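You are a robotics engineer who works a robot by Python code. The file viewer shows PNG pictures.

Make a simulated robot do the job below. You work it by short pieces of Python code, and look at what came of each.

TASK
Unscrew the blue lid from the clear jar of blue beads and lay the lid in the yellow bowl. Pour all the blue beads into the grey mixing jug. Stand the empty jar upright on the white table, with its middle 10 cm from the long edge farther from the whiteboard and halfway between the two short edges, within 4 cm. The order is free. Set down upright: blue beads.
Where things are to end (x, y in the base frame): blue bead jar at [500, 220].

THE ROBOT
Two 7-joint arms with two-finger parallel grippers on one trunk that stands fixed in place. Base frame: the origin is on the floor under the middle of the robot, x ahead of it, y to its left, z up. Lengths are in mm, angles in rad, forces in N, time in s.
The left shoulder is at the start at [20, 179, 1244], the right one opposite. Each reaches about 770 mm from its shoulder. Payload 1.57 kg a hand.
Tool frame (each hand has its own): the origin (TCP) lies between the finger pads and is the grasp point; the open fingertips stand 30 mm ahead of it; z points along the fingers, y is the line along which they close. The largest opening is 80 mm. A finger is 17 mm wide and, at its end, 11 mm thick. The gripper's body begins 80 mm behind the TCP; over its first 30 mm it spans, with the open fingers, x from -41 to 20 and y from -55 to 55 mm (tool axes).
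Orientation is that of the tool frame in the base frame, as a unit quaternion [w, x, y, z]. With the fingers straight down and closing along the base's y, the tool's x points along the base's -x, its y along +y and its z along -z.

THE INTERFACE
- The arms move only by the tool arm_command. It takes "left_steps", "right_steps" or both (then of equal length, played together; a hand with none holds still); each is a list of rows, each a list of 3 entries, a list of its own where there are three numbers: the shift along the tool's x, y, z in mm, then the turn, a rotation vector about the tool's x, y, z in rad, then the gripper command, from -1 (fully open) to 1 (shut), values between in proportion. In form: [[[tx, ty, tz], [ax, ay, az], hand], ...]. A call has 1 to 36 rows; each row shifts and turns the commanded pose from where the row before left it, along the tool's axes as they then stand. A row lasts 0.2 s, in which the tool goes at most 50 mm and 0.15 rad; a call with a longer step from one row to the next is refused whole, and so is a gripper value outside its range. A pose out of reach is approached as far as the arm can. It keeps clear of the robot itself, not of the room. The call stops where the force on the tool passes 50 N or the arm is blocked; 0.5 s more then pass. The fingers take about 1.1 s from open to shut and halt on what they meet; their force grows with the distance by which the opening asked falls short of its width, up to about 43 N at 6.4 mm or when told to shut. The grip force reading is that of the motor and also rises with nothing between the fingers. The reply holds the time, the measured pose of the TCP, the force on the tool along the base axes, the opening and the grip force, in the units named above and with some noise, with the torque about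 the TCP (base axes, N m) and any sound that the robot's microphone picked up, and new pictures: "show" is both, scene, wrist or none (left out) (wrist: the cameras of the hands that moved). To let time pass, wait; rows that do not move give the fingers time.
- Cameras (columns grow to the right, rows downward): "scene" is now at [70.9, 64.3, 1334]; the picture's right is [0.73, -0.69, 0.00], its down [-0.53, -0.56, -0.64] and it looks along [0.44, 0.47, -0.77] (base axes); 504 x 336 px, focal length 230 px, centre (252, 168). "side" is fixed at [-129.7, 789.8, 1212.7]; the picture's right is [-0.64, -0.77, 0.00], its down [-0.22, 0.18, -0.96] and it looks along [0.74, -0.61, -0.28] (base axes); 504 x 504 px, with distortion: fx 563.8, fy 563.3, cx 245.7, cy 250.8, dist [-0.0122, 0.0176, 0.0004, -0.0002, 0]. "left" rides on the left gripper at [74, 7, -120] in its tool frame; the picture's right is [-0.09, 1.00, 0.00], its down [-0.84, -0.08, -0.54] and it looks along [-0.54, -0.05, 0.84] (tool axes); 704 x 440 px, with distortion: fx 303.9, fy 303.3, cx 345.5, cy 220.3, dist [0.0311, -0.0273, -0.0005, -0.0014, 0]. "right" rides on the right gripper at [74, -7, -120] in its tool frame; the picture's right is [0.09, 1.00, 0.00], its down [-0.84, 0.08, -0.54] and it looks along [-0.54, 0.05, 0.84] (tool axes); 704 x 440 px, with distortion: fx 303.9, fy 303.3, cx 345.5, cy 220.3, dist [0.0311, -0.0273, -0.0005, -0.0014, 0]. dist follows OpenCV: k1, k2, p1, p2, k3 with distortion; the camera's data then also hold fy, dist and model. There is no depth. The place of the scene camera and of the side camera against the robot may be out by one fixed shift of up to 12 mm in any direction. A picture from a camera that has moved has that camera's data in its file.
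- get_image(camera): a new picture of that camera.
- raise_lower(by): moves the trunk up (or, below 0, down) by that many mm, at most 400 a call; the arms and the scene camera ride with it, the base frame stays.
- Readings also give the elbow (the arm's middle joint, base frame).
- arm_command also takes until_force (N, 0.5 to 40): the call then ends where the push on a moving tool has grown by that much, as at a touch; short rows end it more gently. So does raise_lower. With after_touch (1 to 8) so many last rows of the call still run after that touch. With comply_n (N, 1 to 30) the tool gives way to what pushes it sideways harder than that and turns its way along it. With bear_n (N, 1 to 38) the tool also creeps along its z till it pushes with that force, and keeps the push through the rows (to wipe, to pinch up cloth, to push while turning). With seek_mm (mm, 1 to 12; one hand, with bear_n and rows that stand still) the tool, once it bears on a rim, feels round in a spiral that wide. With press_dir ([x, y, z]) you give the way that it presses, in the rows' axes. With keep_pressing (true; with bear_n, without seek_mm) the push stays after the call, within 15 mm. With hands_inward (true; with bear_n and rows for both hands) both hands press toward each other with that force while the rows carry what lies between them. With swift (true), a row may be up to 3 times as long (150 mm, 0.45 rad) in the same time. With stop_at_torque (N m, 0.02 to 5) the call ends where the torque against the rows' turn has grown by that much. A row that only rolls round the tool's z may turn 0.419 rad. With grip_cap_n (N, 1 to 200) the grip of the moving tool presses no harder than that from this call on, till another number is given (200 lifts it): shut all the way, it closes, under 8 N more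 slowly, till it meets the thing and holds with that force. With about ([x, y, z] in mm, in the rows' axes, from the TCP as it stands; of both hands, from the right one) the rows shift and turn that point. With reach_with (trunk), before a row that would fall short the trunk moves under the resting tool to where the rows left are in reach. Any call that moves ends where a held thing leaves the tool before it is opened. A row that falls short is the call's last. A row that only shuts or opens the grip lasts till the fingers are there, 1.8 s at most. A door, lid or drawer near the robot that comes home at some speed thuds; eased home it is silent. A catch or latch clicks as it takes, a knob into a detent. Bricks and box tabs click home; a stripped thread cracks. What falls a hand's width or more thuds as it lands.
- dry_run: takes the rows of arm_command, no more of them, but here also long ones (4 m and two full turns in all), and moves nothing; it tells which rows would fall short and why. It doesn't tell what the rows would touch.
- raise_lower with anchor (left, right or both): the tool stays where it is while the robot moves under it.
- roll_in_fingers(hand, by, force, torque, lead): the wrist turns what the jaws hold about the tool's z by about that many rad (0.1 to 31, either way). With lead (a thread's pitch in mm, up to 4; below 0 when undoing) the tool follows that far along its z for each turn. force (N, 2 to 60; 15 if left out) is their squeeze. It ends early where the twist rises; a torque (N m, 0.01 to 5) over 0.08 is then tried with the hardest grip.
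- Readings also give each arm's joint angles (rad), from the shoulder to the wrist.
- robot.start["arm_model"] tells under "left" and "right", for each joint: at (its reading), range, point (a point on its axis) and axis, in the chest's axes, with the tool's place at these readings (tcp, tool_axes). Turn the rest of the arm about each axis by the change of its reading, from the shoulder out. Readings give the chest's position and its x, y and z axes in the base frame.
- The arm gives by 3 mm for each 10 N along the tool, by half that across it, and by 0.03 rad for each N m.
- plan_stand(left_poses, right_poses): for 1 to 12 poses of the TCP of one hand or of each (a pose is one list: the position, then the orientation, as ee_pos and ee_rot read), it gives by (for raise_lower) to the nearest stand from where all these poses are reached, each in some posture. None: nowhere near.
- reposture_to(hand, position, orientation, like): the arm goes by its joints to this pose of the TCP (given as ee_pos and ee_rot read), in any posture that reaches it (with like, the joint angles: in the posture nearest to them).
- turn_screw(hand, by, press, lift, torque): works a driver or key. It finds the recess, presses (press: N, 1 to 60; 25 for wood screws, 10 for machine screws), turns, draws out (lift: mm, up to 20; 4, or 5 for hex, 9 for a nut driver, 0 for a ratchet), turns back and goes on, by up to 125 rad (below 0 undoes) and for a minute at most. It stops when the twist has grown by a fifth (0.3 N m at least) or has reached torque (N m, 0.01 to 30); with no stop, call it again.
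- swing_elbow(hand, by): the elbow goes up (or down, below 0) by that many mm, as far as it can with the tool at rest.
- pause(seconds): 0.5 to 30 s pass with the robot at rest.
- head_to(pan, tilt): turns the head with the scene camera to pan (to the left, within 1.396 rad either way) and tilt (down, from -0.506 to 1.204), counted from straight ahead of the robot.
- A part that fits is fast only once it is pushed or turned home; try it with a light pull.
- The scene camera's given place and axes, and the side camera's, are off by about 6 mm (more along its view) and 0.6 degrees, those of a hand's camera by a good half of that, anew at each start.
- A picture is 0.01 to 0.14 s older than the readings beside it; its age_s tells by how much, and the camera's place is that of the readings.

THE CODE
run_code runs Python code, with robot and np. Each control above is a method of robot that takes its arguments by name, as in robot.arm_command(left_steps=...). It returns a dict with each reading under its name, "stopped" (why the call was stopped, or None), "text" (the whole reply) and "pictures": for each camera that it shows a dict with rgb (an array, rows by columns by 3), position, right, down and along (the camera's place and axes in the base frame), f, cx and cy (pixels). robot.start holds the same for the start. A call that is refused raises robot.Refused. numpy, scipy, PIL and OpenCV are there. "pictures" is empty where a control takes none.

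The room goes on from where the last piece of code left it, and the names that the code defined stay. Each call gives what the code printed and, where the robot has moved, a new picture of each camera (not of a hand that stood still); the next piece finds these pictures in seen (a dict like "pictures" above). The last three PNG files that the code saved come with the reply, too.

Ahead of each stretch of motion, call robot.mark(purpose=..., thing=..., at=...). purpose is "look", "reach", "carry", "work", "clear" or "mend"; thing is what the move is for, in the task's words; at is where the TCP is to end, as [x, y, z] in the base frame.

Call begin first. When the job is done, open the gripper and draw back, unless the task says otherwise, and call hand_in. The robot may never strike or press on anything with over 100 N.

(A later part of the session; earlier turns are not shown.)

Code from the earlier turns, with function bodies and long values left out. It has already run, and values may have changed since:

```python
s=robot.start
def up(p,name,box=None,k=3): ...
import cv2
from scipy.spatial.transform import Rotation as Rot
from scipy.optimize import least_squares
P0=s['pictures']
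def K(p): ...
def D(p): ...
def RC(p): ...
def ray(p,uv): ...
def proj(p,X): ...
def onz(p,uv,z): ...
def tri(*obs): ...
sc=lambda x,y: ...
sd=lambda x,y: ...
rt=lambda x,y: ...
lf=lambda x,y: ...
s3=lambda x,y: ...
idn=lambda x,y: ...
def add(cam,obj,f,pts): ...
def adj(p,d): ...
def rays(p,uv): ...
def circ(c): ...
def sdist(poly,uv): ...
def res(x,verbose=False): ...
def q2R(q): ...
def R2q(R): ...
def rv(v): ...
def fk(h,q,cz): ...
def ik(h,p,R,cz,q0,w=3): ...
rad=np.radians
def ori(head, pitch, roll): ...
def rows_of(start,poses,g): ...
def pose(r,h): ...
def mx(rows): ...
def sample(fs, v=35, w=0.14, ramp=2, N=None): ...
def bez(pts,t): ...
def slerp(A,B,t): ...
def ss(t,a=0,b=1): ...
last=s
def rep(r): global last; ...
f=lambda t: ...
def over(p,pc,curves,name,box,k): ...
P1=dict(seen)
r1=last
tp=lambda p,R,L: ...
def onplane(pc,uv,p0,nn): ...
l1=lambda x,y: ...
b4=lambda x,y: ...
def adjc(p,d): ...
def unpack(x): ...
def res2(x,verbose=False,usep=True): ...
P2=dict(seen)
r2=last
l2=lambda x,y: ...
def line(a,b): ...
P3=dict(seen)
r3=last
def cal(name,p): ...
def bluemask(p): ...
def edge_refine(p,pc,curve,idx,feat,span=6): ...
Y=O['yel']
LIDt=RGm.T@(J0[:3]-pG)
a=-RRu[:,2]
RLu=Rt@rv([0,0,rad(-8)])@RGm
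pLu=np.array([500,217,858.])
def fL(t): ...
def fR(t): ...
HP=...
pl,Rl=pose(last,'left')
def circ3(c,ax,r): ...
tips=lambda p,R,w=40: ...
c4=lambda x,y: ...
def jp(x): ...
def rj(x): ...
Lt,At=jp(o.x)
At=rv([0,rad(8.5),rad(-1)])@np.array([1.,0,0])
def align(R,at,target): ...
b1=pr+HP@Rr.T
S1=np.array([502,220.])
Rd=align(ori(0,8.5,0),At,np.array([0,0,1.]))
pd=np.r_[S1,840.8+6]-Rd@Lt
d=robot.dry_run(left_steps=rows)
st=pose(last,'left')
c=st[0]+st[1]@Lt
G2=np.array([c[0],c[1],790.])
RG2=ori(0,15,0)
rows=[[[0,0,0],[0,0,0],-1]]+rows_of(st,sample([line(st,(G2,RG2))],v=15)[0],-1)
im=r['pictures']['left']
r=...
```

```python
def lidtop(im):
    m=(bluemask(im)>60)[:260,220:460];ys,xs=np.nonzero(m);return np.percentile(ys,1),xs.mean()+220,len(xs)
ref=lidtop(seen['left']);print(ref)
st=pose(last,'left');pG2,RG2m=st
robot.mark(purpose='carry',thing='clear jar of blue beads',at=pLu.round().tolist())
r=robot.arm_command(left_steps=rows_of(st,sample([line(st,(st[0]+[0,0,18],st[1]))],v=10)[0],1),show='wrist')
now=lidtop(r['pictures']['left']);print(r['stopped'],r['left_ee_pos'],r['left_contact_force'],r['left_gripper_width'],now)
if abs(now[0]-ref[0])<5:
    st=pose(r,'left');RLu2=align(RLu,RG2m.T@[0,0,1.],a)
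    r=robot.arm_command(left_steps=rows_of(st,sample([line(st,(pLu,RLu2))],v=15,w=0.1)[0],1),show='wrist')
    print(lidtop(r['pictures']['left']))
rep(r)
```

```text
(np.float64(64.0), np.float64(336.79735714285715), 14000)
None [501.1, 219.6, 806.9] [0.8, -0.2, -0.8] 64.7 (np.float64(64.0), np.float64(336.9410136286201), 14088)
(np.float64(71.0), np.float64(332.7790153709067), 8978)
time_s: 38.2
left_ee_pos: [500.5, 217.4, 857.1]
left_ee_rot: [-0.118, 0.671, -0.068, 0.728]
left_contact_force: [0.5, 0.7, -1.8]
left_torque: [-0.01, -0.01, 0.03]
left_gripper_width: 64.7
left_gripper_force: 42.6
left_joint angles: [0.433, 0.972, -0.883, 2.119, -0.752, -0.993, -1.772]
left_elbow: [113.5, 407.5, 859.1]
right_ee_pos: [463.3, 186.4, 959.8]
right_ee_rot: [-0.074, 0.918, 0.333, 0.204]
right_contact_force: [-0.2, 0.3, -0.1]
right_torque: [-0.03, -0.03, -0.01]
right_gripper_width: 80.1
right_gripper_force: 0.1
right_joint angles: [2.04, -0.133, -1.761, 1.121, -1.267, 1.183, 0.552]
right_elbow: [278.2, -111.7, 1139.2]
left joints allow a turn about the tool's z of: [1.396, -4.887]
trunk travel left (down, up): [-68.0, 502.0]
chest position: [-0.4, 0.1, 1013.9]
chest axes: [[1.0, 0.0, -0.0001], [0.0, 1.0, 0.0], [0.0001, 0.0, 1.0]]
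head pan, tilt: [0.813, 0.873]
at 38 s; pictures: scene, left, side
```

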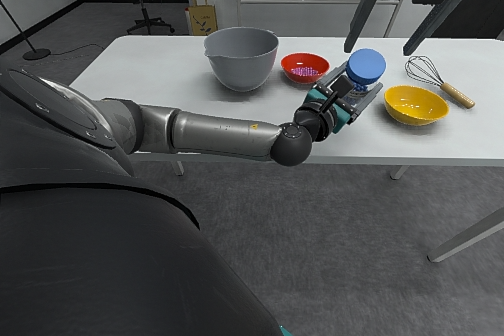

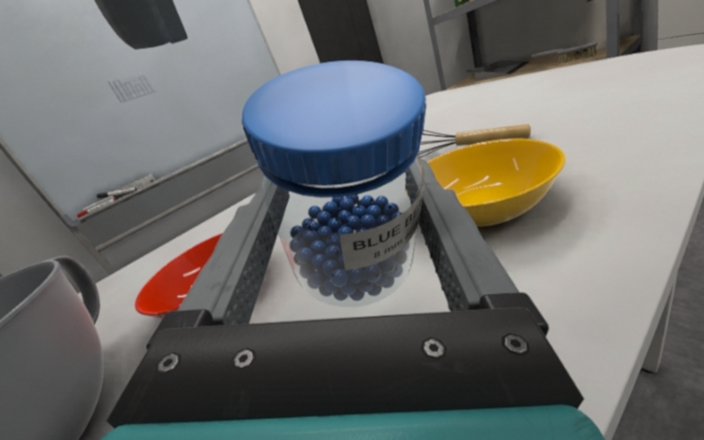

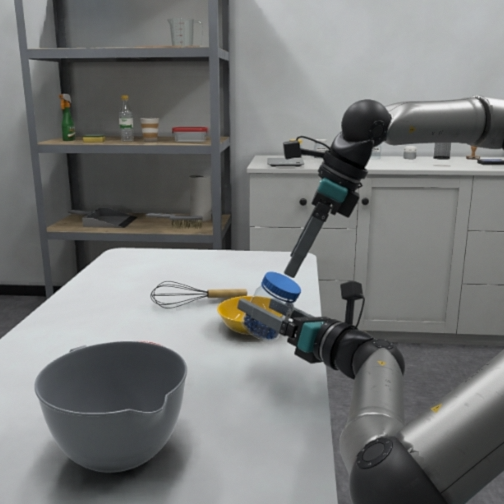

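```python
def toolcam(h):
    # mean camera pose in tool frame from all views so far
    L=[(P0[h],s),(P2[h],r2)]+([(P1[h],r1),(P3[h],r3)] if h=='left' else [])
    Ms=[];ps=[]
    for im,r in L:
        p,R=pose(r,h);Ms.append(R.T@RC(im).T);ps.append(R.T@(im['position']-p))
    print(h,np.array(ps))
    M=Rot.from_matrix(Ms).mean().as_matrix();q=dict(P0[h]);q['position']=np.array([74,7 if h=='left' else -7,-120.]);q['right'],q['down'],q['along']=M.T
    return q
TC={h:toolcam(h) for h in('left','right')}
FT={'left':[([8.5,-40,30],l2(361,608)),([8.5,40,30],l2(962,556)),([-8.5,-40,30],l2(385,710)),([-8.5,40,30],l2(957,665))],
    'right':[([8.5,40,30],c4(1063,720)),([-8.5,40,30],c4(1037,820)),([8.5,-40,30],c4(453,663)),([-8.5,-40,30],c4(457,775))]}
for h in TC:
    f=lambda d:np.r_[(proj(adjc(TC[h],d),[v for v,_ in FT[h]])-[u for _,u in FT[h]]).ravel(),d[:3]/2,d[3:]/0.004]
    o=least_squares(f,np.zeros(6),x_scale=[1,1,1,.001,.001,.001]);print(h,f(np.zeros(6))[:8],o.x,o.fun[:8]);TC[h]=adjc(TC[h],o.x)
imR=robot.get_image(camera='right')['pictures']['right'];imL=robot.get_image(camera='left')['pictures']['left']
pl,Rl=pose(last,'left');pr,Rr=pose(last,'right')
print('cam now',Rr.T@(imR['position']-pr),Rl.T@(imL['position']-pl))
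AXt=RG2m.T@np.array([0,0,1.]);axr=Rr.T@Rl@AXt
m=(bluemask(imR)>50).astype(np.uint8);cs,_=cv2.findContours(m,cv2.RETR_EXTERNAL,cv2.CHAIN_APPROX_NONE);ct=max(cs,key=cv2.contourArea)[::8,0].astype(float)
o=least_squares(lambda x:sdist(proj(TC['right'],circ3(x,axr,30.9)),ct),[0,0,60.],loss='soft_l1');print('lid in right tool (right cam)',o.x,axr,np.abs(o.fun).max());LR=o.x
over(imR,TC['right'],[circ3(LR,axr,30.9)],'a.png',(220,60,480,260),4)
over(imL,TC['left'],[circ3(LIDt,AXt,30.9),(tips(pr,Rr)-pl)@Rl],'b.png',(80,0,460,320),3)
print('kin',Rr.T@(pl+Rl@LIDt-pr))
```

```text
left [[  74.5      8.044 -122.084]
 [  74.972    5.815 -120.901]
 [  73.537    5.796 -120.739]
 [  73.313    6.551 -119.581]]
right [[  75.6     -8.843 -121.583]
 [  71.5     -7.542 -121.085]]
left [-0.554  5.953 -0.739  6.114  0.332  7.767 -0.737  7.49 ] [-0.216  3.195  0.198 -0.003 -0.    -0.   ] [-0.265 -0.886 -0.148 -0.828  0.628  1.311 -0.214  0.956]
right [-4.128 -2.083 -4.432  0.189 -1.713 -0.65  -1.4    0.024] [-1.37  -0.602  2.102 -0.    -0.001 -0.001] [-0.214 -1.482 -0.827  1.098  0.304 -0.305  0.514  0.698]
cam now [  74.191   -5.742 -121.515] [  74.359    5.464 -120.389]
lid in right tool (right cam) [ 5.52  -1.439 54.427] [ 0.004  0.    -1.   ] 15.230620297808995
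kin [ 0.402  0.139 61.134]
at 42 s; pictures: a.png, b.png
```

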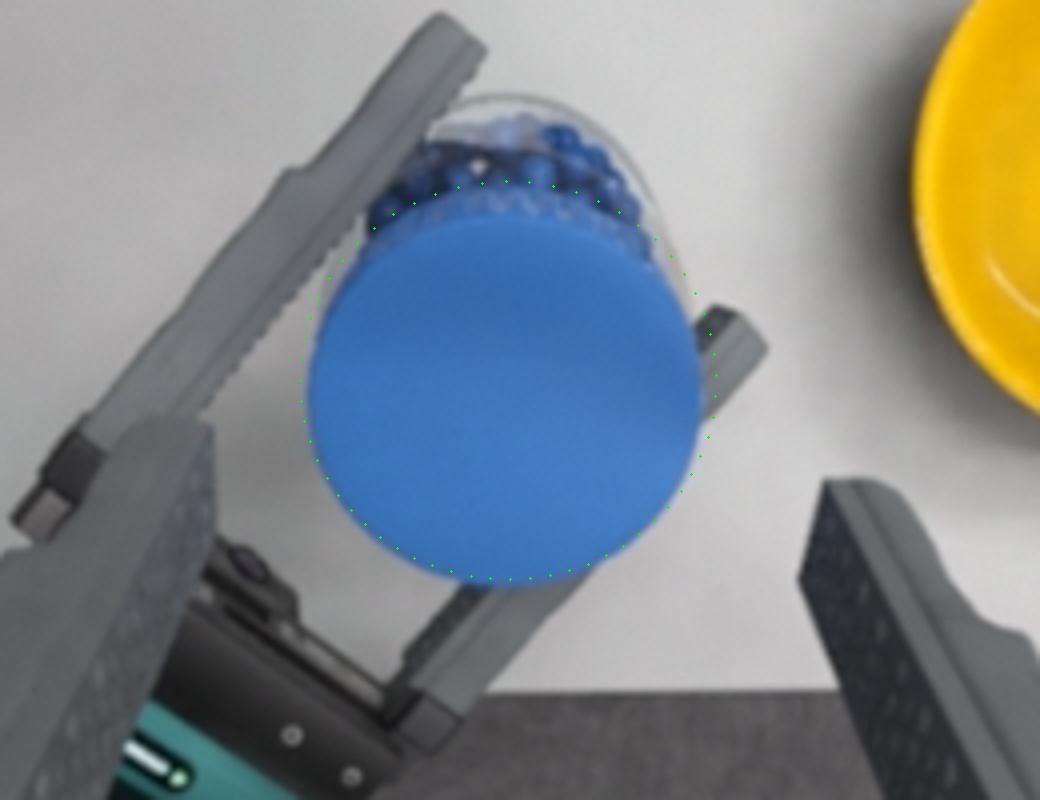

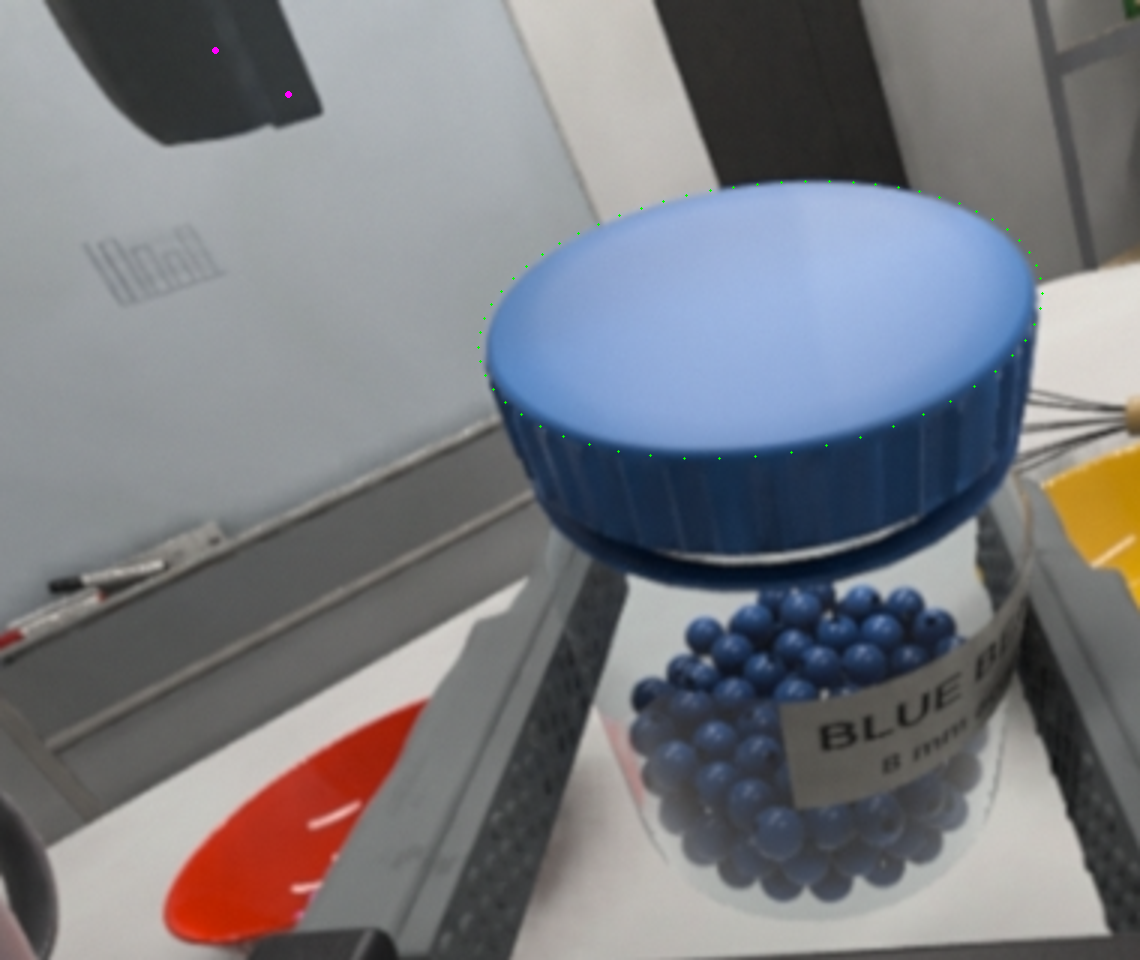

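```python
a4=lambda x,y:(220+x/4-.5,60+y/4-.5)
ct=np.array([a4(*q) for q in[(308,400),(325,320),(400,245),(510,216),(610,243),(685,320),(703,400),(680,490),(600,563),(505,588),(410,565),(335,495)]])
o=least_squares(lambda x:sdist(proj(TC['right'],circ3(x,axr,30.9)),ct),[0,0,60.]);print(o.x,o.fun.round(1));LR=o.x
kin=Rr.T@(pl+Rl@LIDt-pr)
if np.linalg.norm(LR-kin)<5:
    LRm=(LR+kin)/2;tgt=pr+Rr@(LRm-[0,0,19.5])
    robot.mark(purpose='reach',thing='blue lid',at=tgt.round().tolist())
    rep(robot.arm_command(right_steps=rows_of((pr,Rr),sample([line((pr,Rr),(tgt,Rr))],v=13)[0],-1),show='wrist'))
    imL=robot.get_image(camera='left')['pictures']['left']
    over(last['pictures']['right'],TC['right'],[circ3(np.array([0,0,19.5]),axr,30.9)],'a.png',(220,80,480,280),4)
    up(imL,'b.png',(160,0,520,280),3)
```

```text
[-0.592 -1.331 62.034] [-0.   0.6 -0.4 -0.4 -0.   0.4  0.   0.2 -0.5 -0.   0.1 -0.1]
time_s: 43.9
left_ee_pos: [500.5, 217.4, 857.0]
left_ee_rot: [-0.117, 0.672, -0.067, 0.728]
left_contact_force: [-0.5, -0.7, -0.7]
left_torque: [0.0, -0.03, -0.01]
left_gripper_width: 64.7
left_gripper_force: 42.5
left_joint angles: [0.433, 0.972, -0.883, 2.119, -0.75, -0.993, -1.772]
left_elbow: [113.5, 407.5, 859.1]
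right_ee_pos: [476.5, 197.7, 921.5]
right_ee_rot: [-0.075, 0.918, 0.333, 0.203]
right_contact_force: [-0.2, 0.3, -0.7]
right_torque: [0.0, 0.0, -0.02]
right_gripper_width: 80.1
right_gripper_force: 0.1
right_joint angles: [1.96, -0.185, -1.803, 1.052, -1.306, 1.127, 0.536]
right_elbow: [279.8, -95.9, 1116.9]
right joints allow a turn about the tool's z of: [2.618, -3.491]
trunk travel left (down, up): [-68.0, 502.0]
chest position: [-0.5, 0.1, 1013.9]
chest axes: [[1.0, 0.0, 0.0], [0.0, 1.0, 0.0], [0.0, 0.0, 1.0]]
head pan, tilt: [0.813, 0.873]
at 44 s; pictures: scene, right, side, a.png, b.png
```

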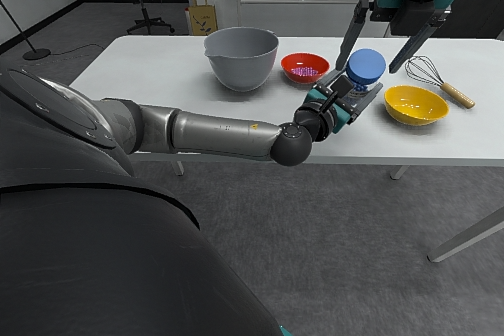

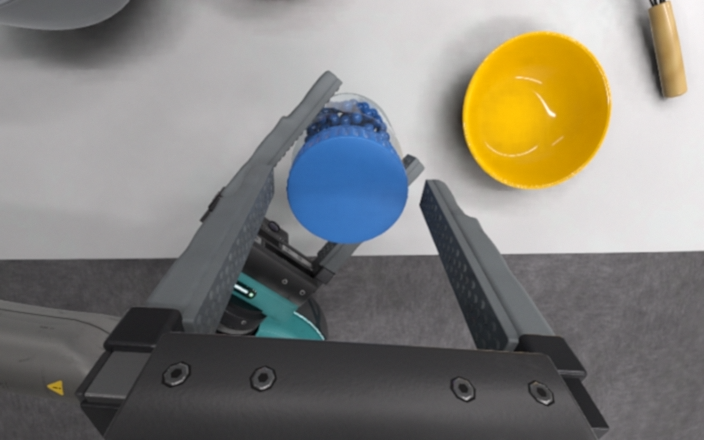

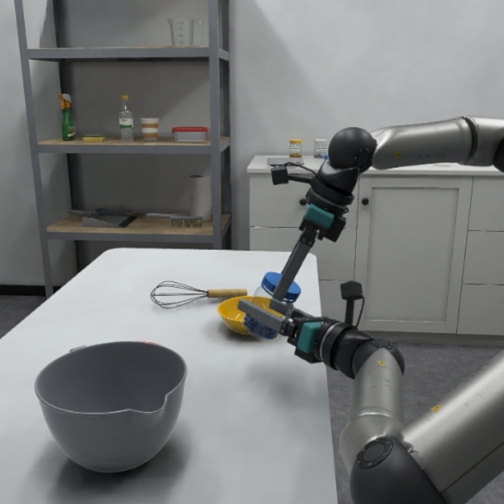

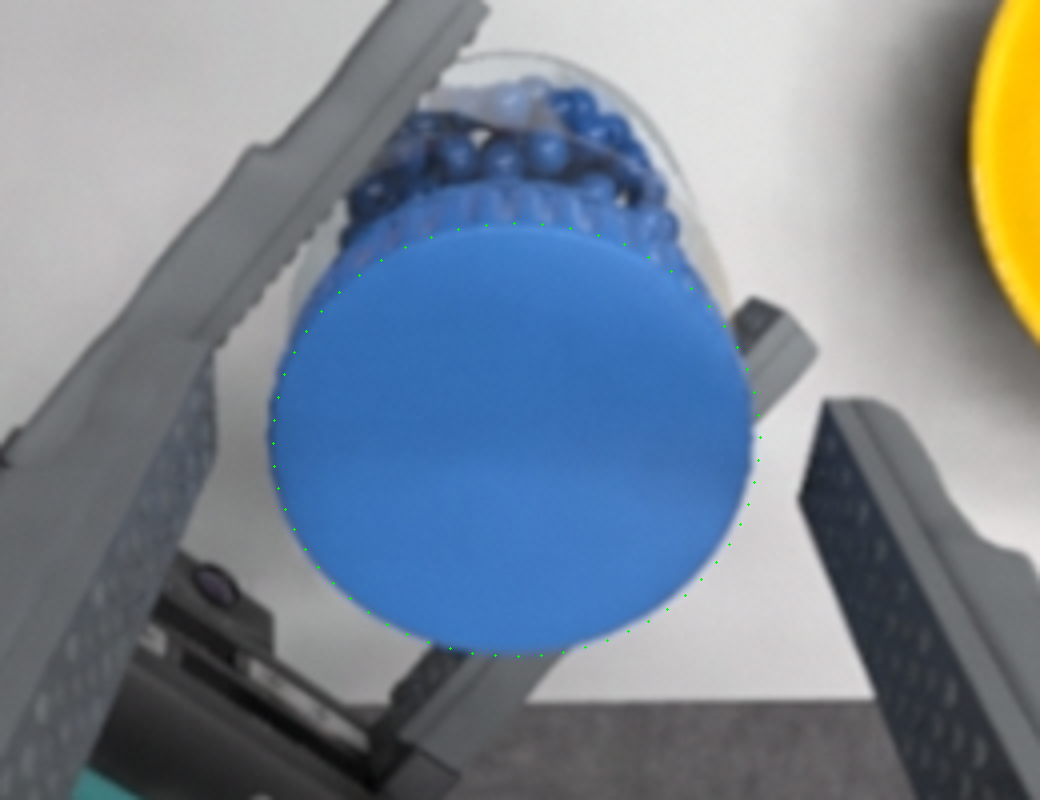

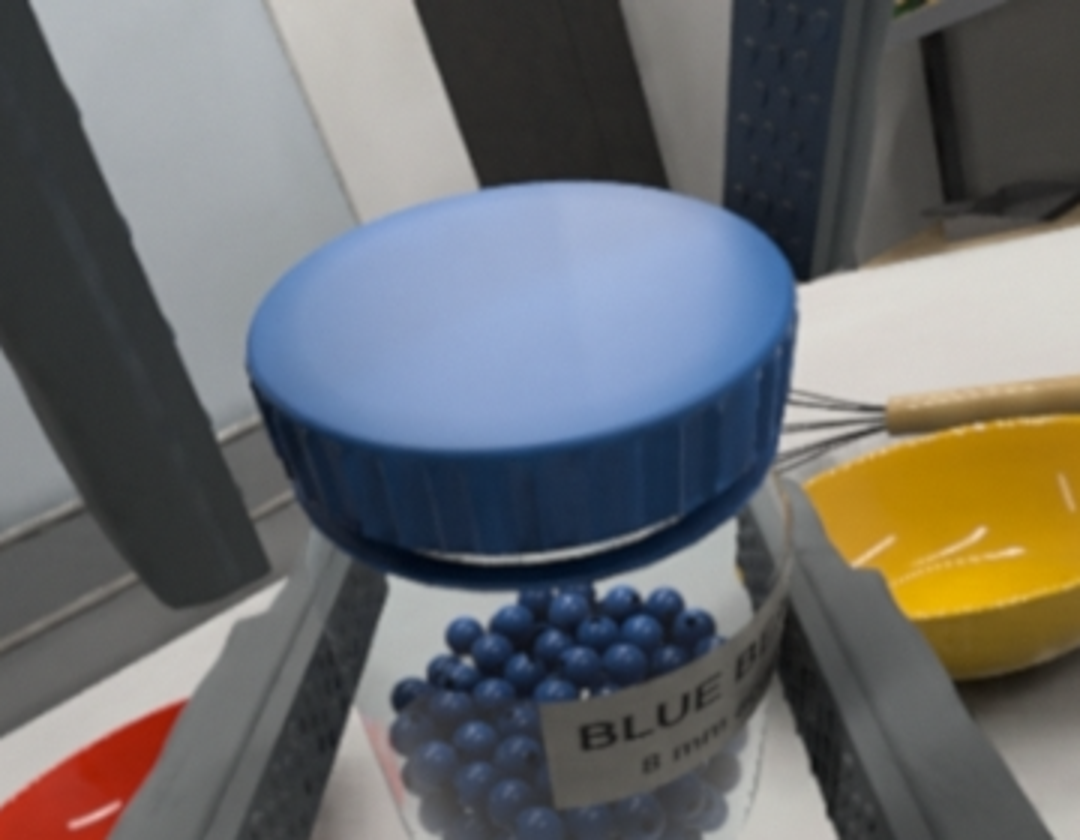

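```python
robot.mark(purpose='work',thing='blue lid',at=tgt.round().tolist())
rep(robot.roll_in_fingers(hand='right',by=-1.6,force=43,torque=2.5,lead=-3))
imL=robot.get_image(camera='left')['pictures']['left'];up(imL,'b.png',(160,0,520,320),3)
```

```text
time_s: 48.2
left_ee_pos: [500.6, 217.4, 857.6]
left_ee_rot: [-0.117, 0.672, -0.068, 0.729]
left_contact_force: [-0.3, -0.5, -0.8]
left_mean force: [-0.48, -0.18, -1.29]
left_torque: [0.03, -0.03, -0.01]
left_gripper_width: 64.7
left_gripper_force: 42.3
left_joint angles: [0.431, 0.972, -0.883, 2.119, -0.752, -0.993, -1.77]
left_elbow: [115.3, 406.1, 859.3]
right_ee_pos: [475.6, 198.1, 922.9]
right_ee_rot: [0.092, 0.401, 0.891, 0.194]
right_contact_force: [-0.3, -0.7, 0.3]
right_mean force: [0.05, -0.06, 0.13]
right_torque: [-0.01, -0.02, -0.01]
right_gripper_width: 76.8
right_gripper_force: 0.1
right_joint angles: [1.88, -0.175, -1.669, 1.049, -1.452, 1.218, -1.047]
right_elbow: [291.8, -98.4, 1095.9]
trunk travel left (down, up): [-68.0, 502.0]
chest position: [-0.1, -0.0, 1016.1]
chest axes: [[1.0, 0.0, 0.0], [0.0, 1.0, 0.0], [0.0, 0.0, 1.0]]
head pan, tilt: [0.813, 0.873]
fingers rolled: -1.606
strokes: 2
at 48 s; pictures: scene, right, side, b.png
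```

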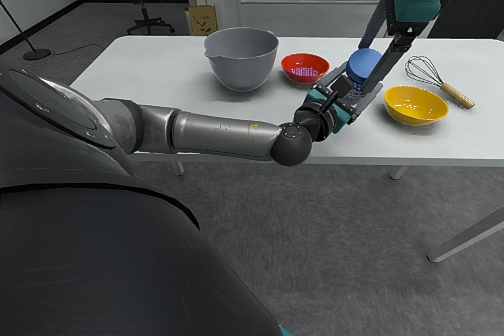

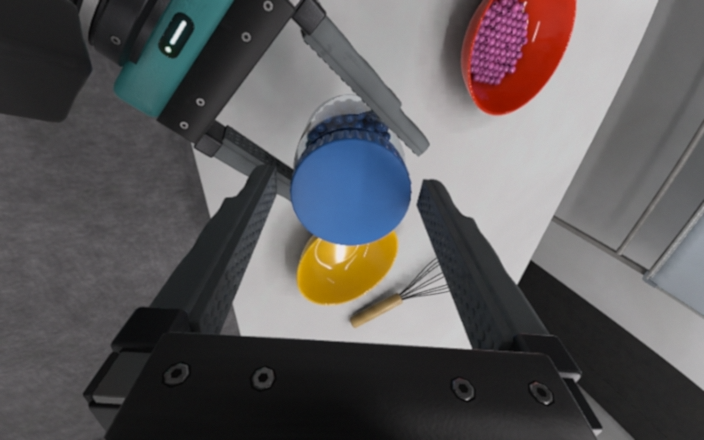

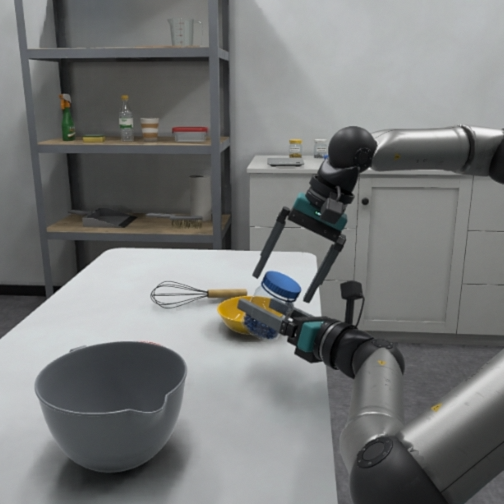

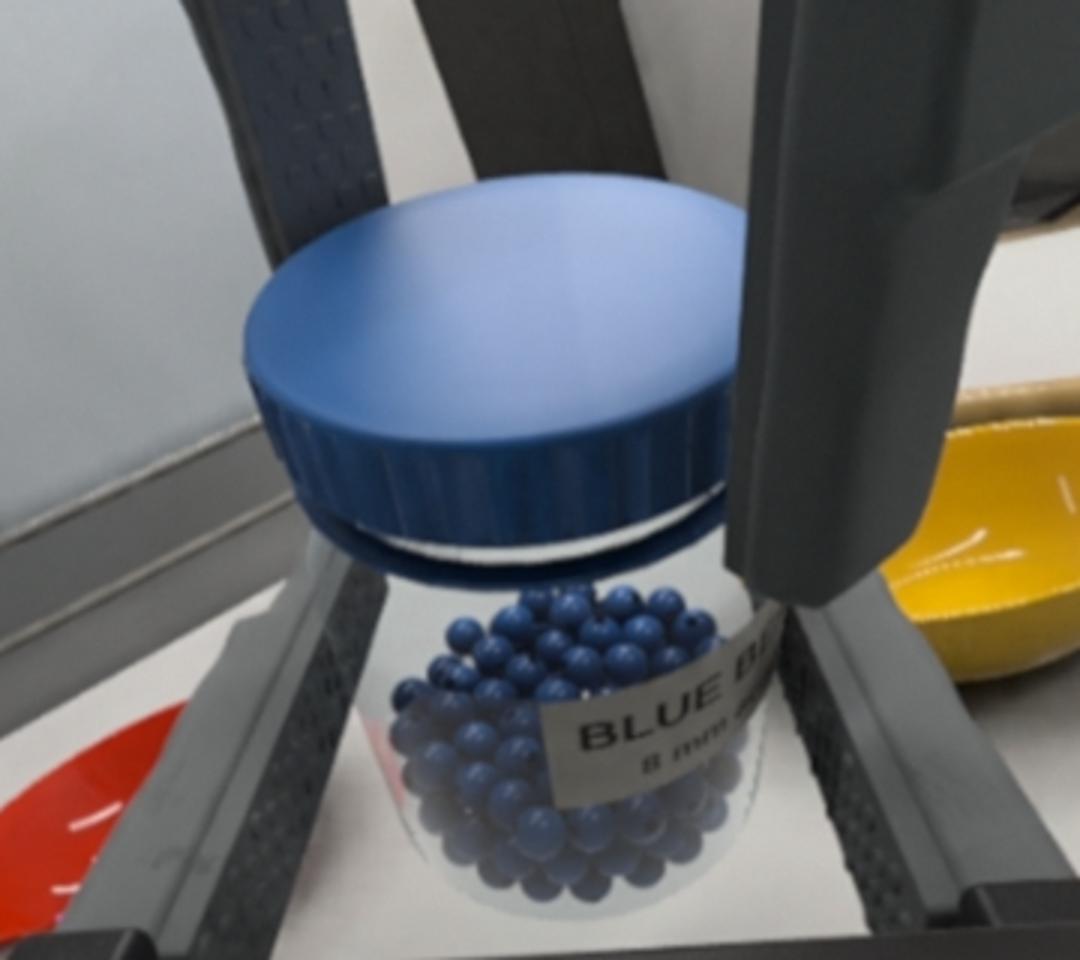

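```python
robot.mark(purpose='work',thing='blue lid',at=(tgt+a*5).round().tolist())
rep(robot.roll_in_fingers(hand='right',by=-10,force=30,torque=2.0,lead=-3.8))
imL=robot.get_image(camera='left')['pictures']['left'];up(imL,'b.png',(160,0,520,320),3)
```

```text
time_s: 60.4
left_ee_pos: [500.6, 217.6, 857.5]
left_ee_rot: [-0.117, 0.672, -0.068, 0.729]
left_contact_force: [1.0, -0.5, -0.7]
left_torque: [0.0, -0.02, 0.0]
left_gripper_width: 64.7
left_gripper_force: 42.7
left_joint angles: [0.431, 0.972, -0.883, 2.119, -0.752, -0.993, -1.77]
left_elbow: [115.3, 406.1, 859.3]
right_ee_pos: [475.2, 196.9, 930.3]
right_ee_rot: [0.202, -0.348, 0.913, 0.07]
right_contact_force: [0.1, 0.5, -0.1]
right_torque: [0.0, -0.03, 0.0]
right_gripper_width: 61.2
right_gripper_force: 27.6
right_joint angles: [1.85, -0.166, -1.593, 1.054, -1.517, 1.278, -2.618]
right_elbow: [290.3, -103.3, 1092.9]
trunk travel left (down, up): [-69.0, 501.0]
chest position: [-0.1, -0.0, 1016.1]
chest axes: [[1.0, 0.0, 0.0], [0.0, 1.0, 0.0], [0.0, 0.0, 1.0]]
head pan, tilt: [0.813, 0.873]
fingers rolled: -4.712
strokes: 3
stopped: it has come off its thread and is still held
at 61 s; pictures: scene, right, side, b.png
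```

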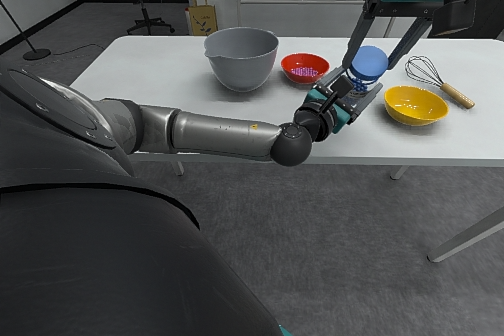

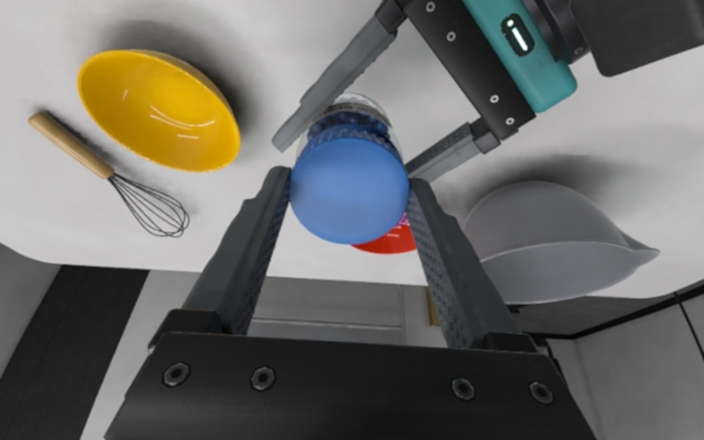

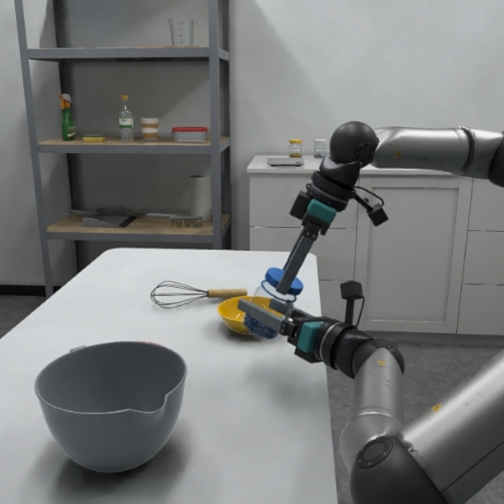

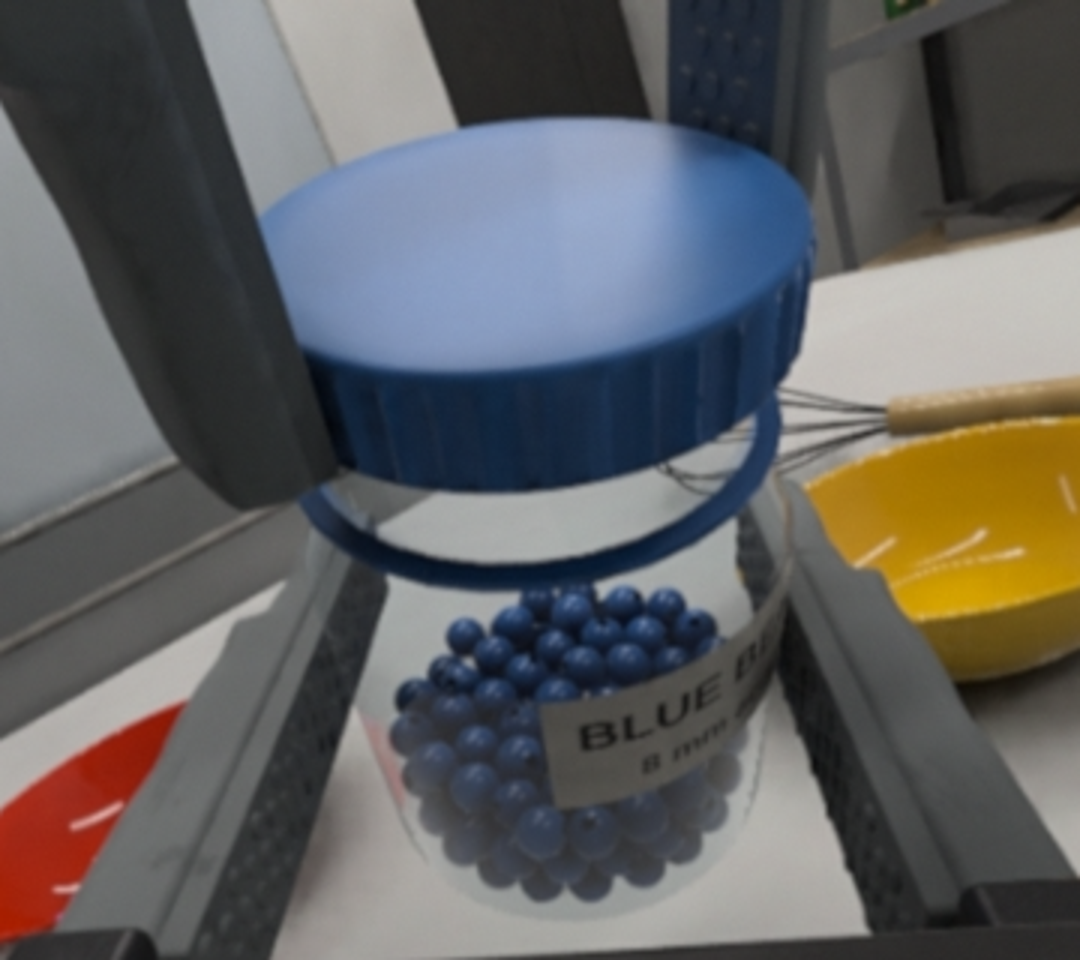

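```python
pl,Rl=pose(last,'left');pr,Rr=pose(last,'right')
RB=ori(26,50,180);hdv=np.array([np.cos(rad(26)),np.sin(rad(26)),0])
pB=np.array([Y[0],Y[1],797.])-20*hdv
p1=pr-Rr[:,2]*14
def f(t):
    if t<.1: return pr+(p1-pr)*t/.1,Rr
    u=(t-.1)/.9
    return bez([p1,p1-Rr[:,2]*35,pB+[-8,-4,150],pB+[0,0,14]],u),slerp(Rr,RB,ss(u,.05,.8))
path=sample([f],v=26,w=0.1,ramp=3)[0]
JAR=np.vstack([circ3(pl+Rl@(LIDt-k*AXt),Rl@AXt,r)[::10] for k,r in[(2,28),(18,30),(33,34),(60,34),(93,34)]]);a1=pl+HP@Rl.T
q=np.array(last['right_joint angles'])
for B in path:
    ld=circ3(B[0]+31.5*B[1][:,2],B[1][:,2],31)[::10];b1=np.r_[B[0]+HP@B[1].T,ld];q,e=ik('right',*B,1015,q)
    print(B[0].round(),np.linalg.norm(JAR[:,None]-b1,axis=2).min().round(),np.linalg.norm(a1[:,None]-b1,axis=2).min().round(),np.linalg.norm(B[0]-210*B[1][:,2]-[20,-179,1015]).round(),q.round(2),round(e,1))
rows=rows_of((pr,Rr),path,1);print(mx(rows),robot.dry_run(right_steps=rows)['text'])
```

```text
[473. 195. 936.] 5.0 37.0 512.0 [ 1.86 -0.16 -1.59  1.05 -1.51  1.29 -2.62] 0.0
[470. 191. 947.] 17.0 44.0 510.0 [ 1.88 -0.15 -1.57  1.07 -1.5   1.31 -2.62] 0.0
[484. 181. 955.] 21.0 59.0 510.0 [ 1.89 -0.12 -1.57  1.08 -1.51  1.29 -2.61] 0.0
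[506. 169. 953.] 14.0 59.0 509.0 [ 1.88 -0.08 -1.59  1.09 -1.56  1.24 -2.57] 0.0
[528. 159. 947.] 6.0 51.0 509.0 [ 1.86 -0.06 -1.62  1.08 -1.61  1.18 -2.53] 0.0
[549. 149. 938.] 15.0 42.0 511.0 [ 1.83 -0.04 -1.64  1.07 -1.66  1.12 -2.51] 0.0
[570. 141. 926.] 30.0 41.0 515.0 [ 1.8  -0.04 -1.67  1.03 -1.7   1.06 -2.49] 0.0
[588. 133. 910.] 43.0 51.0 520.0 [ 1.76 -0.04 -1.69  0.99 -1.74  1.01 -2.49] 0.0
[605. 127. 892.] 51.0 52.0 527.0 [ 1.72 -0.05 -1.7   0.92 -1.76  0.95 -2.51] 0.0
[618. 123. 871.] 53.0 50.0 535.0 [ 1.67 -0.08 -1.71  0.83 -1.76  0.91 -2.57] 0.0
[628. 120. 848.] 58.0 45.0 542.0 [ 1.61 -0.11 -1.71  0.74 -1.76  0.87 -2.63] 0.0
[632. 119. 830.] 57.0 37.0 546.0 [ 1.57 -0.13 -1.72  0.68 -1.76  0.84 -2.66] 0.0
[634. 119. 817.] 59.0 31.0 549.0 [ 1.55 -0.14 -1.72  0.65 -1.76  0.81 -2.68] 0.0
[634. 119. 811.] 57.0 30.0 550.0 [ 1.54 -0.15 -1.73  0.63 -1.76  0.8  -2.68] 0.0
(np.float64(25.23951530527146), np.float64(0.07696006474513103), 14) every row is in reach
at 65 s; pictures: scene, side
```

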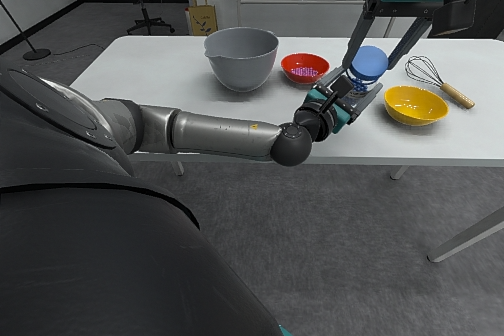

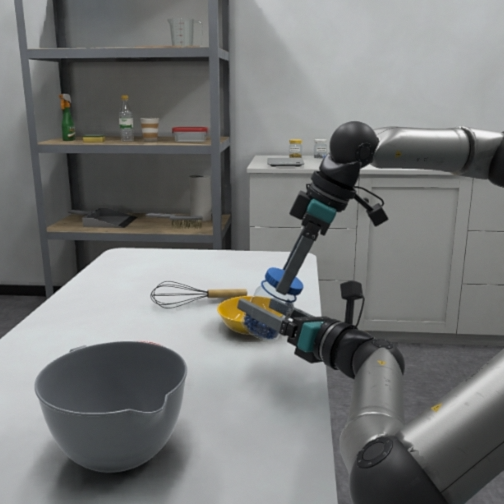

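```python
def f(t):
    if t<.1: return pr+(p1-pr)*t/.1,Rr
    u=(t-.1)/.9
    return bez([p1,p1-Rr[:,2]*58,pB+[-12,-22,168],pB+[0,0,12]],u),slerp(Rr,RB,ss(u,.05,.8))
path=sample([f],v=26,w=0.1,ramp=3)[0];dd=[]
for B in path:
    ld=circ3(B[0]+31.5*B[1][:,2],B[1][:,2],31)[::10];b1=np.r_[B[0]+HP@B[1].T,ld]
    dd.append(np.linalg.norm(np.r_[JAR,a1][:,None]-b1,axis=2).min().round())
print(dd)
rows=rows_of((pr,Rr),path,1);d=robot.dry_run(right_steps=rows);print(mx(rows),d['text'])
if min(dd[2:])>=18 and 'every row' in d['text']:
    robot.mark(purpose='carry',thing='blue lid',at=pB.round().tolist())
    r=robot.arm_command(right_steps=rows);print(r['stopped'],r['right_ee_pos'],r['right_contact_force'],r['right_gripper_width'])
    if r['stopped'] is None and r['right_gripper_width']>55:
        st=pose(r,'right');dv=(pB-[0,0,5]-st[0])/8
        r=robot.arm_command(right_steps=[[(st[1].T@dv).tolist(),[0,0,0],1]]*8,until_force=2)
    rep(r)
    up(robot.get_image(camera='left')['pictures']['left'],'b.png',(300,0,704,300),3)
```

```text
[np.float64(5.0), np.float64(17.0), np.float64(30.0), np.float64(31.0), np.float64(24.0), np.float64(16.0), np.float64(30.0), np.float64(44.0), np.float64(54.0), np.float64(54.0), np.float64(51.0), np.float64(45.0), np.float64(37.0), np.float64(31.0), np.float64(30.0)]
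(np.float64(25.184128699423546), np.float64(0.07410362723779124), 15) every row is in reach
at 69 s; pictures: scene, side
```

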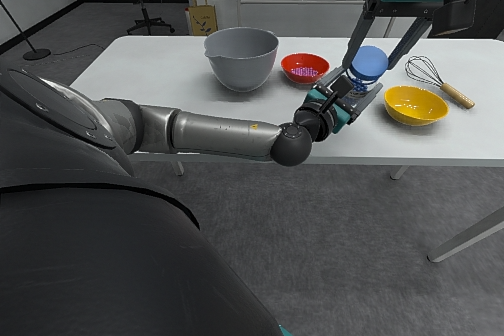

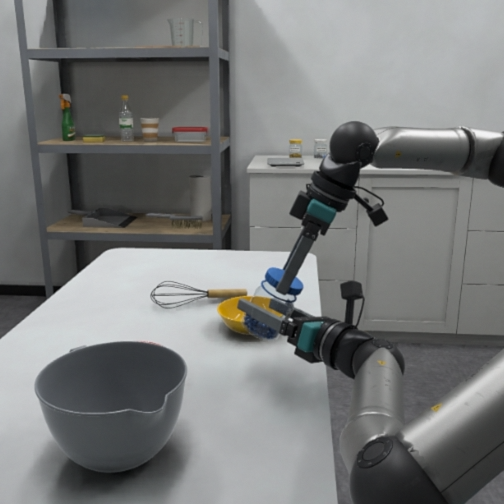

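```python
def f(t):
    if t<.1: return pr+(p1-pr)*t/.1,Rr
    u=(t-.1)/.9
    return bez([p1,p1-Rr[:,2]*65+[0,-10,0],pB+[-12,-30,175],pB+[0,0,12]],u),slerp(Rr,RB,ss(u,.05,.8))
path=sample([f],v=26,w=0.1,ramp=3)[0];dd=[]
for t in np.linspace(.25,1,40):
    B=f(t);ld=circ3(B[0]+31.5*B[1][:,2],B[1][:,2],31)[::10];b1=np.r_[B[0]+HP@B[1].T,ld]
    dd.append(int(np.linalg.norm(np.r_[JAR,a1][:,None]-b1,axis=2).min()))
print(dd)
rows=rows_of((pr,Rr),path,1);d=robot.dry_run(right_steps=rows);print(mx(rows),d['text'])
if min(dd)>=18 and 'every row' in d['text']:
    robot.mark(purpose='carry',thing='blue lid',at=pB.round().tolist())
    r=robot.arm_command(right_steps=rows);print(r['stopped'],r['right_ee_pos'],r['right_contact_force'],r['right_gripper_width'])
    if r['stopped'] is None and r['right_gripper_width']>55:
        st=pose(r,'right');dv=(pB-[0,0,5]-st[0])/8
        r=robot.arm_command(right_steps=[[(st[1].T@dv).tolist(),[0,0,0],1]]*8,until_force=2)
    rep(r)
    up(robot.get_image(camera='left')['pictures']['left'],'b.png',(300,0,704,300),3)
```

```text
[34, 35, 36, 37, 37, 37, 36, 35, 34, 33, 32, 31, 28, 25, 23, 22, 24, 26, 30, 35, 39, 43, 47, 50, 53, 56, 56, 56, 56, 56, 55, 54, 52, 51, 49, 46, 43, 38, 33, 29]
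(np.float64(24.072874471584758), np.float64(0.07039539670793078), 16) every row is in reach
None [632.5, 118.8, 807.8] [0.1, 0.6, -0.8] 61.0
time_s: 78.3
left_ee_pos: [500.5, 217.5, 857.4]
left_ee_rot: [-0.118, 0.672, -0.067, 0.728]
left_contact_force: [-0.4, -0.2, -1.1]
left_torque: [-0.01, 0.01, 0.01]
left_gripper_width: 64.7
left_gripper_force: 42.3
left_joint angles: [0.431, 0.972, -0.883, 2.119, -0.752, -0.993, -1.77]
left_elbow: [115.3, 406.1, 859.3]
right_ee_pos: [634.7, 118.8, 797.8]
right_ee_rot: [0.332, -0.211, 0.916, 0.076]
right_contact_force: [1.1, 0.0, 1.8]
right_torque: [-0.03, 0.01, -0.02]
right_gripper_width: 61.0
right_gripper_force: 42.5
right_joint angles: [1.504, -0.159, -1.723, 0.609, -1.778, 0.785, -2.691]
right_elbow: [303.3, -106.0, 992.3]
right joints allow a turn about the tool's z of: [5.76, -0.349]
trunk travel left (down, up): [-69.0, 501.0]
chest position: [-0.1, -0.0, 1016.1]
chest axes: [[1.0, 0.0, 0.0], [0.0, 1.0, 0.0], [0.0, 0.0, 1.0]]
head pan, tilt: [0.813, 0.873]
stopped in row 8 (right hand): the force on the tool changed by as much as was asked; the commanded pose now lies on the row's line, as far along as the tool got
at 78 s; pictures: scene, right, side, b.png
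```

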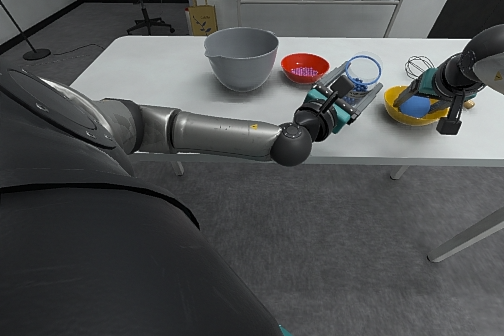

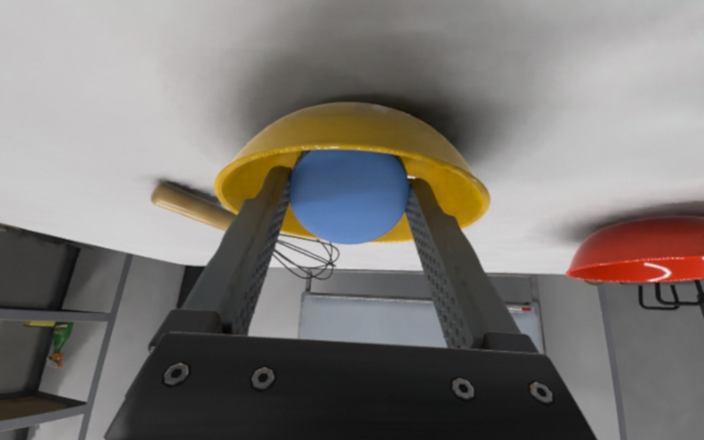

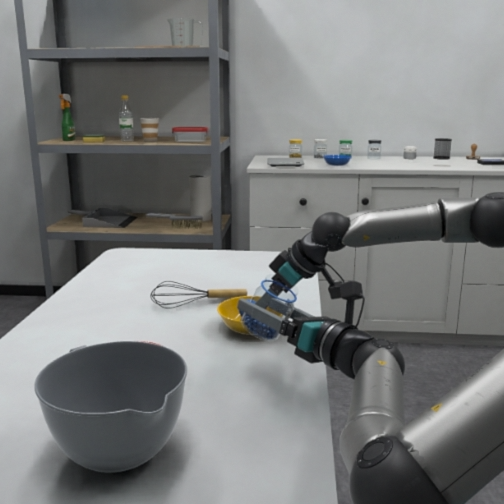

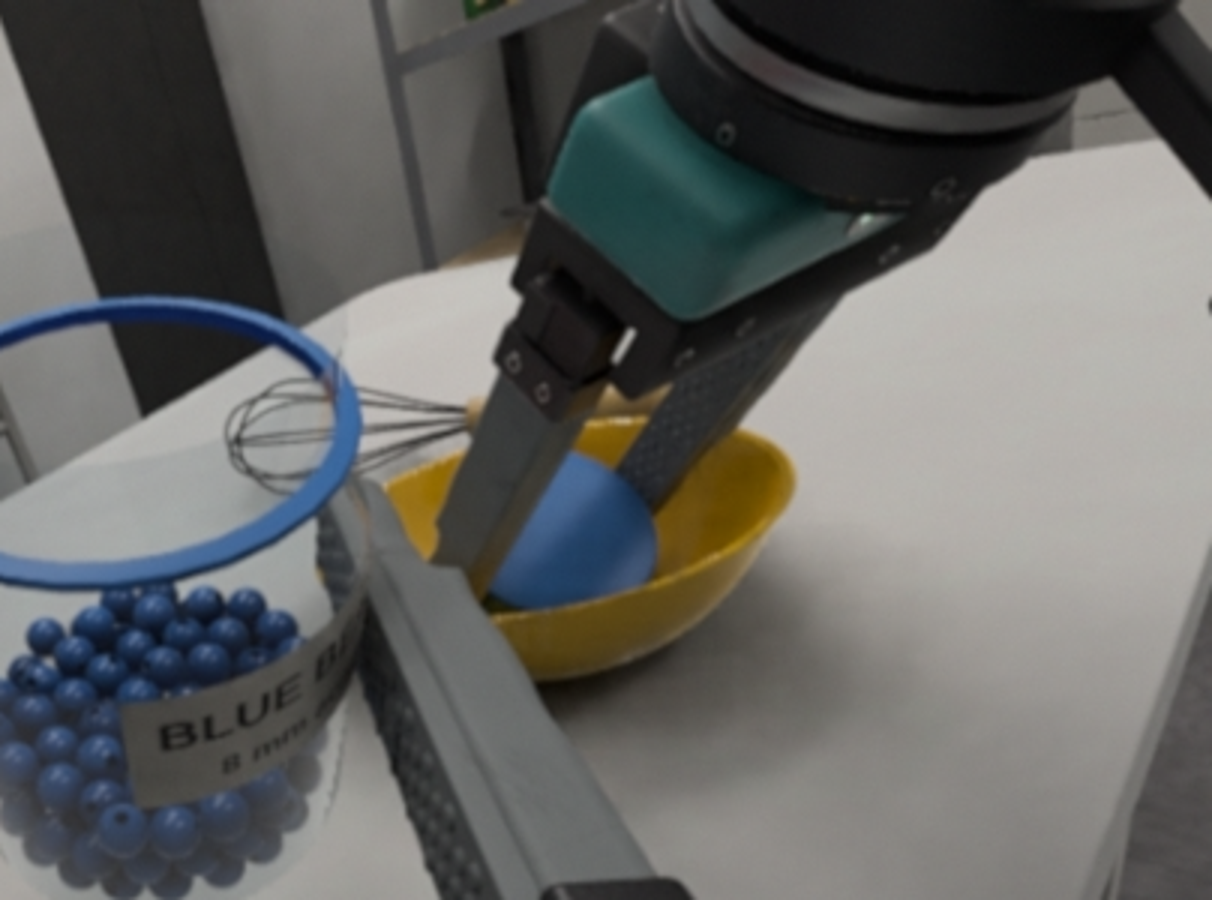

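```python
st=pose(last,'right');pRest=np.array([520,20,930.])
path=sample([lambda t:(bez([st[0],st[0]-st[1][:,2]*70+[0,0,30],pRest],t),st[1])],v=32)[0]
rows=[[[0,0,0],[0,0,0],-0.7]]*2+rows_of(st,path,[-0.7,-0.7]+[-1]*(len(path)-2))
robot.mark(purpose='clear',thing='blue lid',at=pRest.tolist())
rep(robot.arm_command(right_steps=rows))
up(robot.get_image(camera='left')['pictures']['left'],'b.png',(180,20,600,330),3)
```

```text
time_s: 81.4
left_ee_pos: [500.5, 217.5, 857.5]
left_ee_rot: [-0.118, 0.672, -0.067, 0.728]
left_contact_force: [-0.1, -0.2, -0.4]
left_torque: [-0.01, 0.0, 0.04]
left_gripper_width: 64.7
left_gripper_force: 42.6
left_joint angles: [0.431, 0.972, -0.883, 2.119, -0.752, -0.993, -1.77]
left_elbow: [111.7, 404.2, 858.3]
right_ee_pos: [519.3, 18.5, 930.1]
right_ee_rot: [0.333, -0.211, 0.916, 0.076]
right_contact_force: [0.9, -0.7, 0.3]
right_torque: [0.0, -0.01, 0.01]
right_gripper_width: 80.1
right_gripper_force: 0.1
right_joint angles: [1.871, 0.463, -1.707, 1.714, -1.847, 1.065, -2.213]
right_elbow: [280.5, -283.0, 1094.6]
right joints allow a turn about the tool's z of: [5.934, -0.698]
trunk travel left (down, up): [-69.0, 501.0]
chest position: [-0.1, -0.0, 1016.1]
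chest axes: [[1.0, 0.0, 0.0001], [0.0, 1.0, 0.0], [-0.0001, 0.0, 1.0]]
head pan, tilt: [0.813, 0.873]
at 82 s; pictures: scene, right, side, b.png
```

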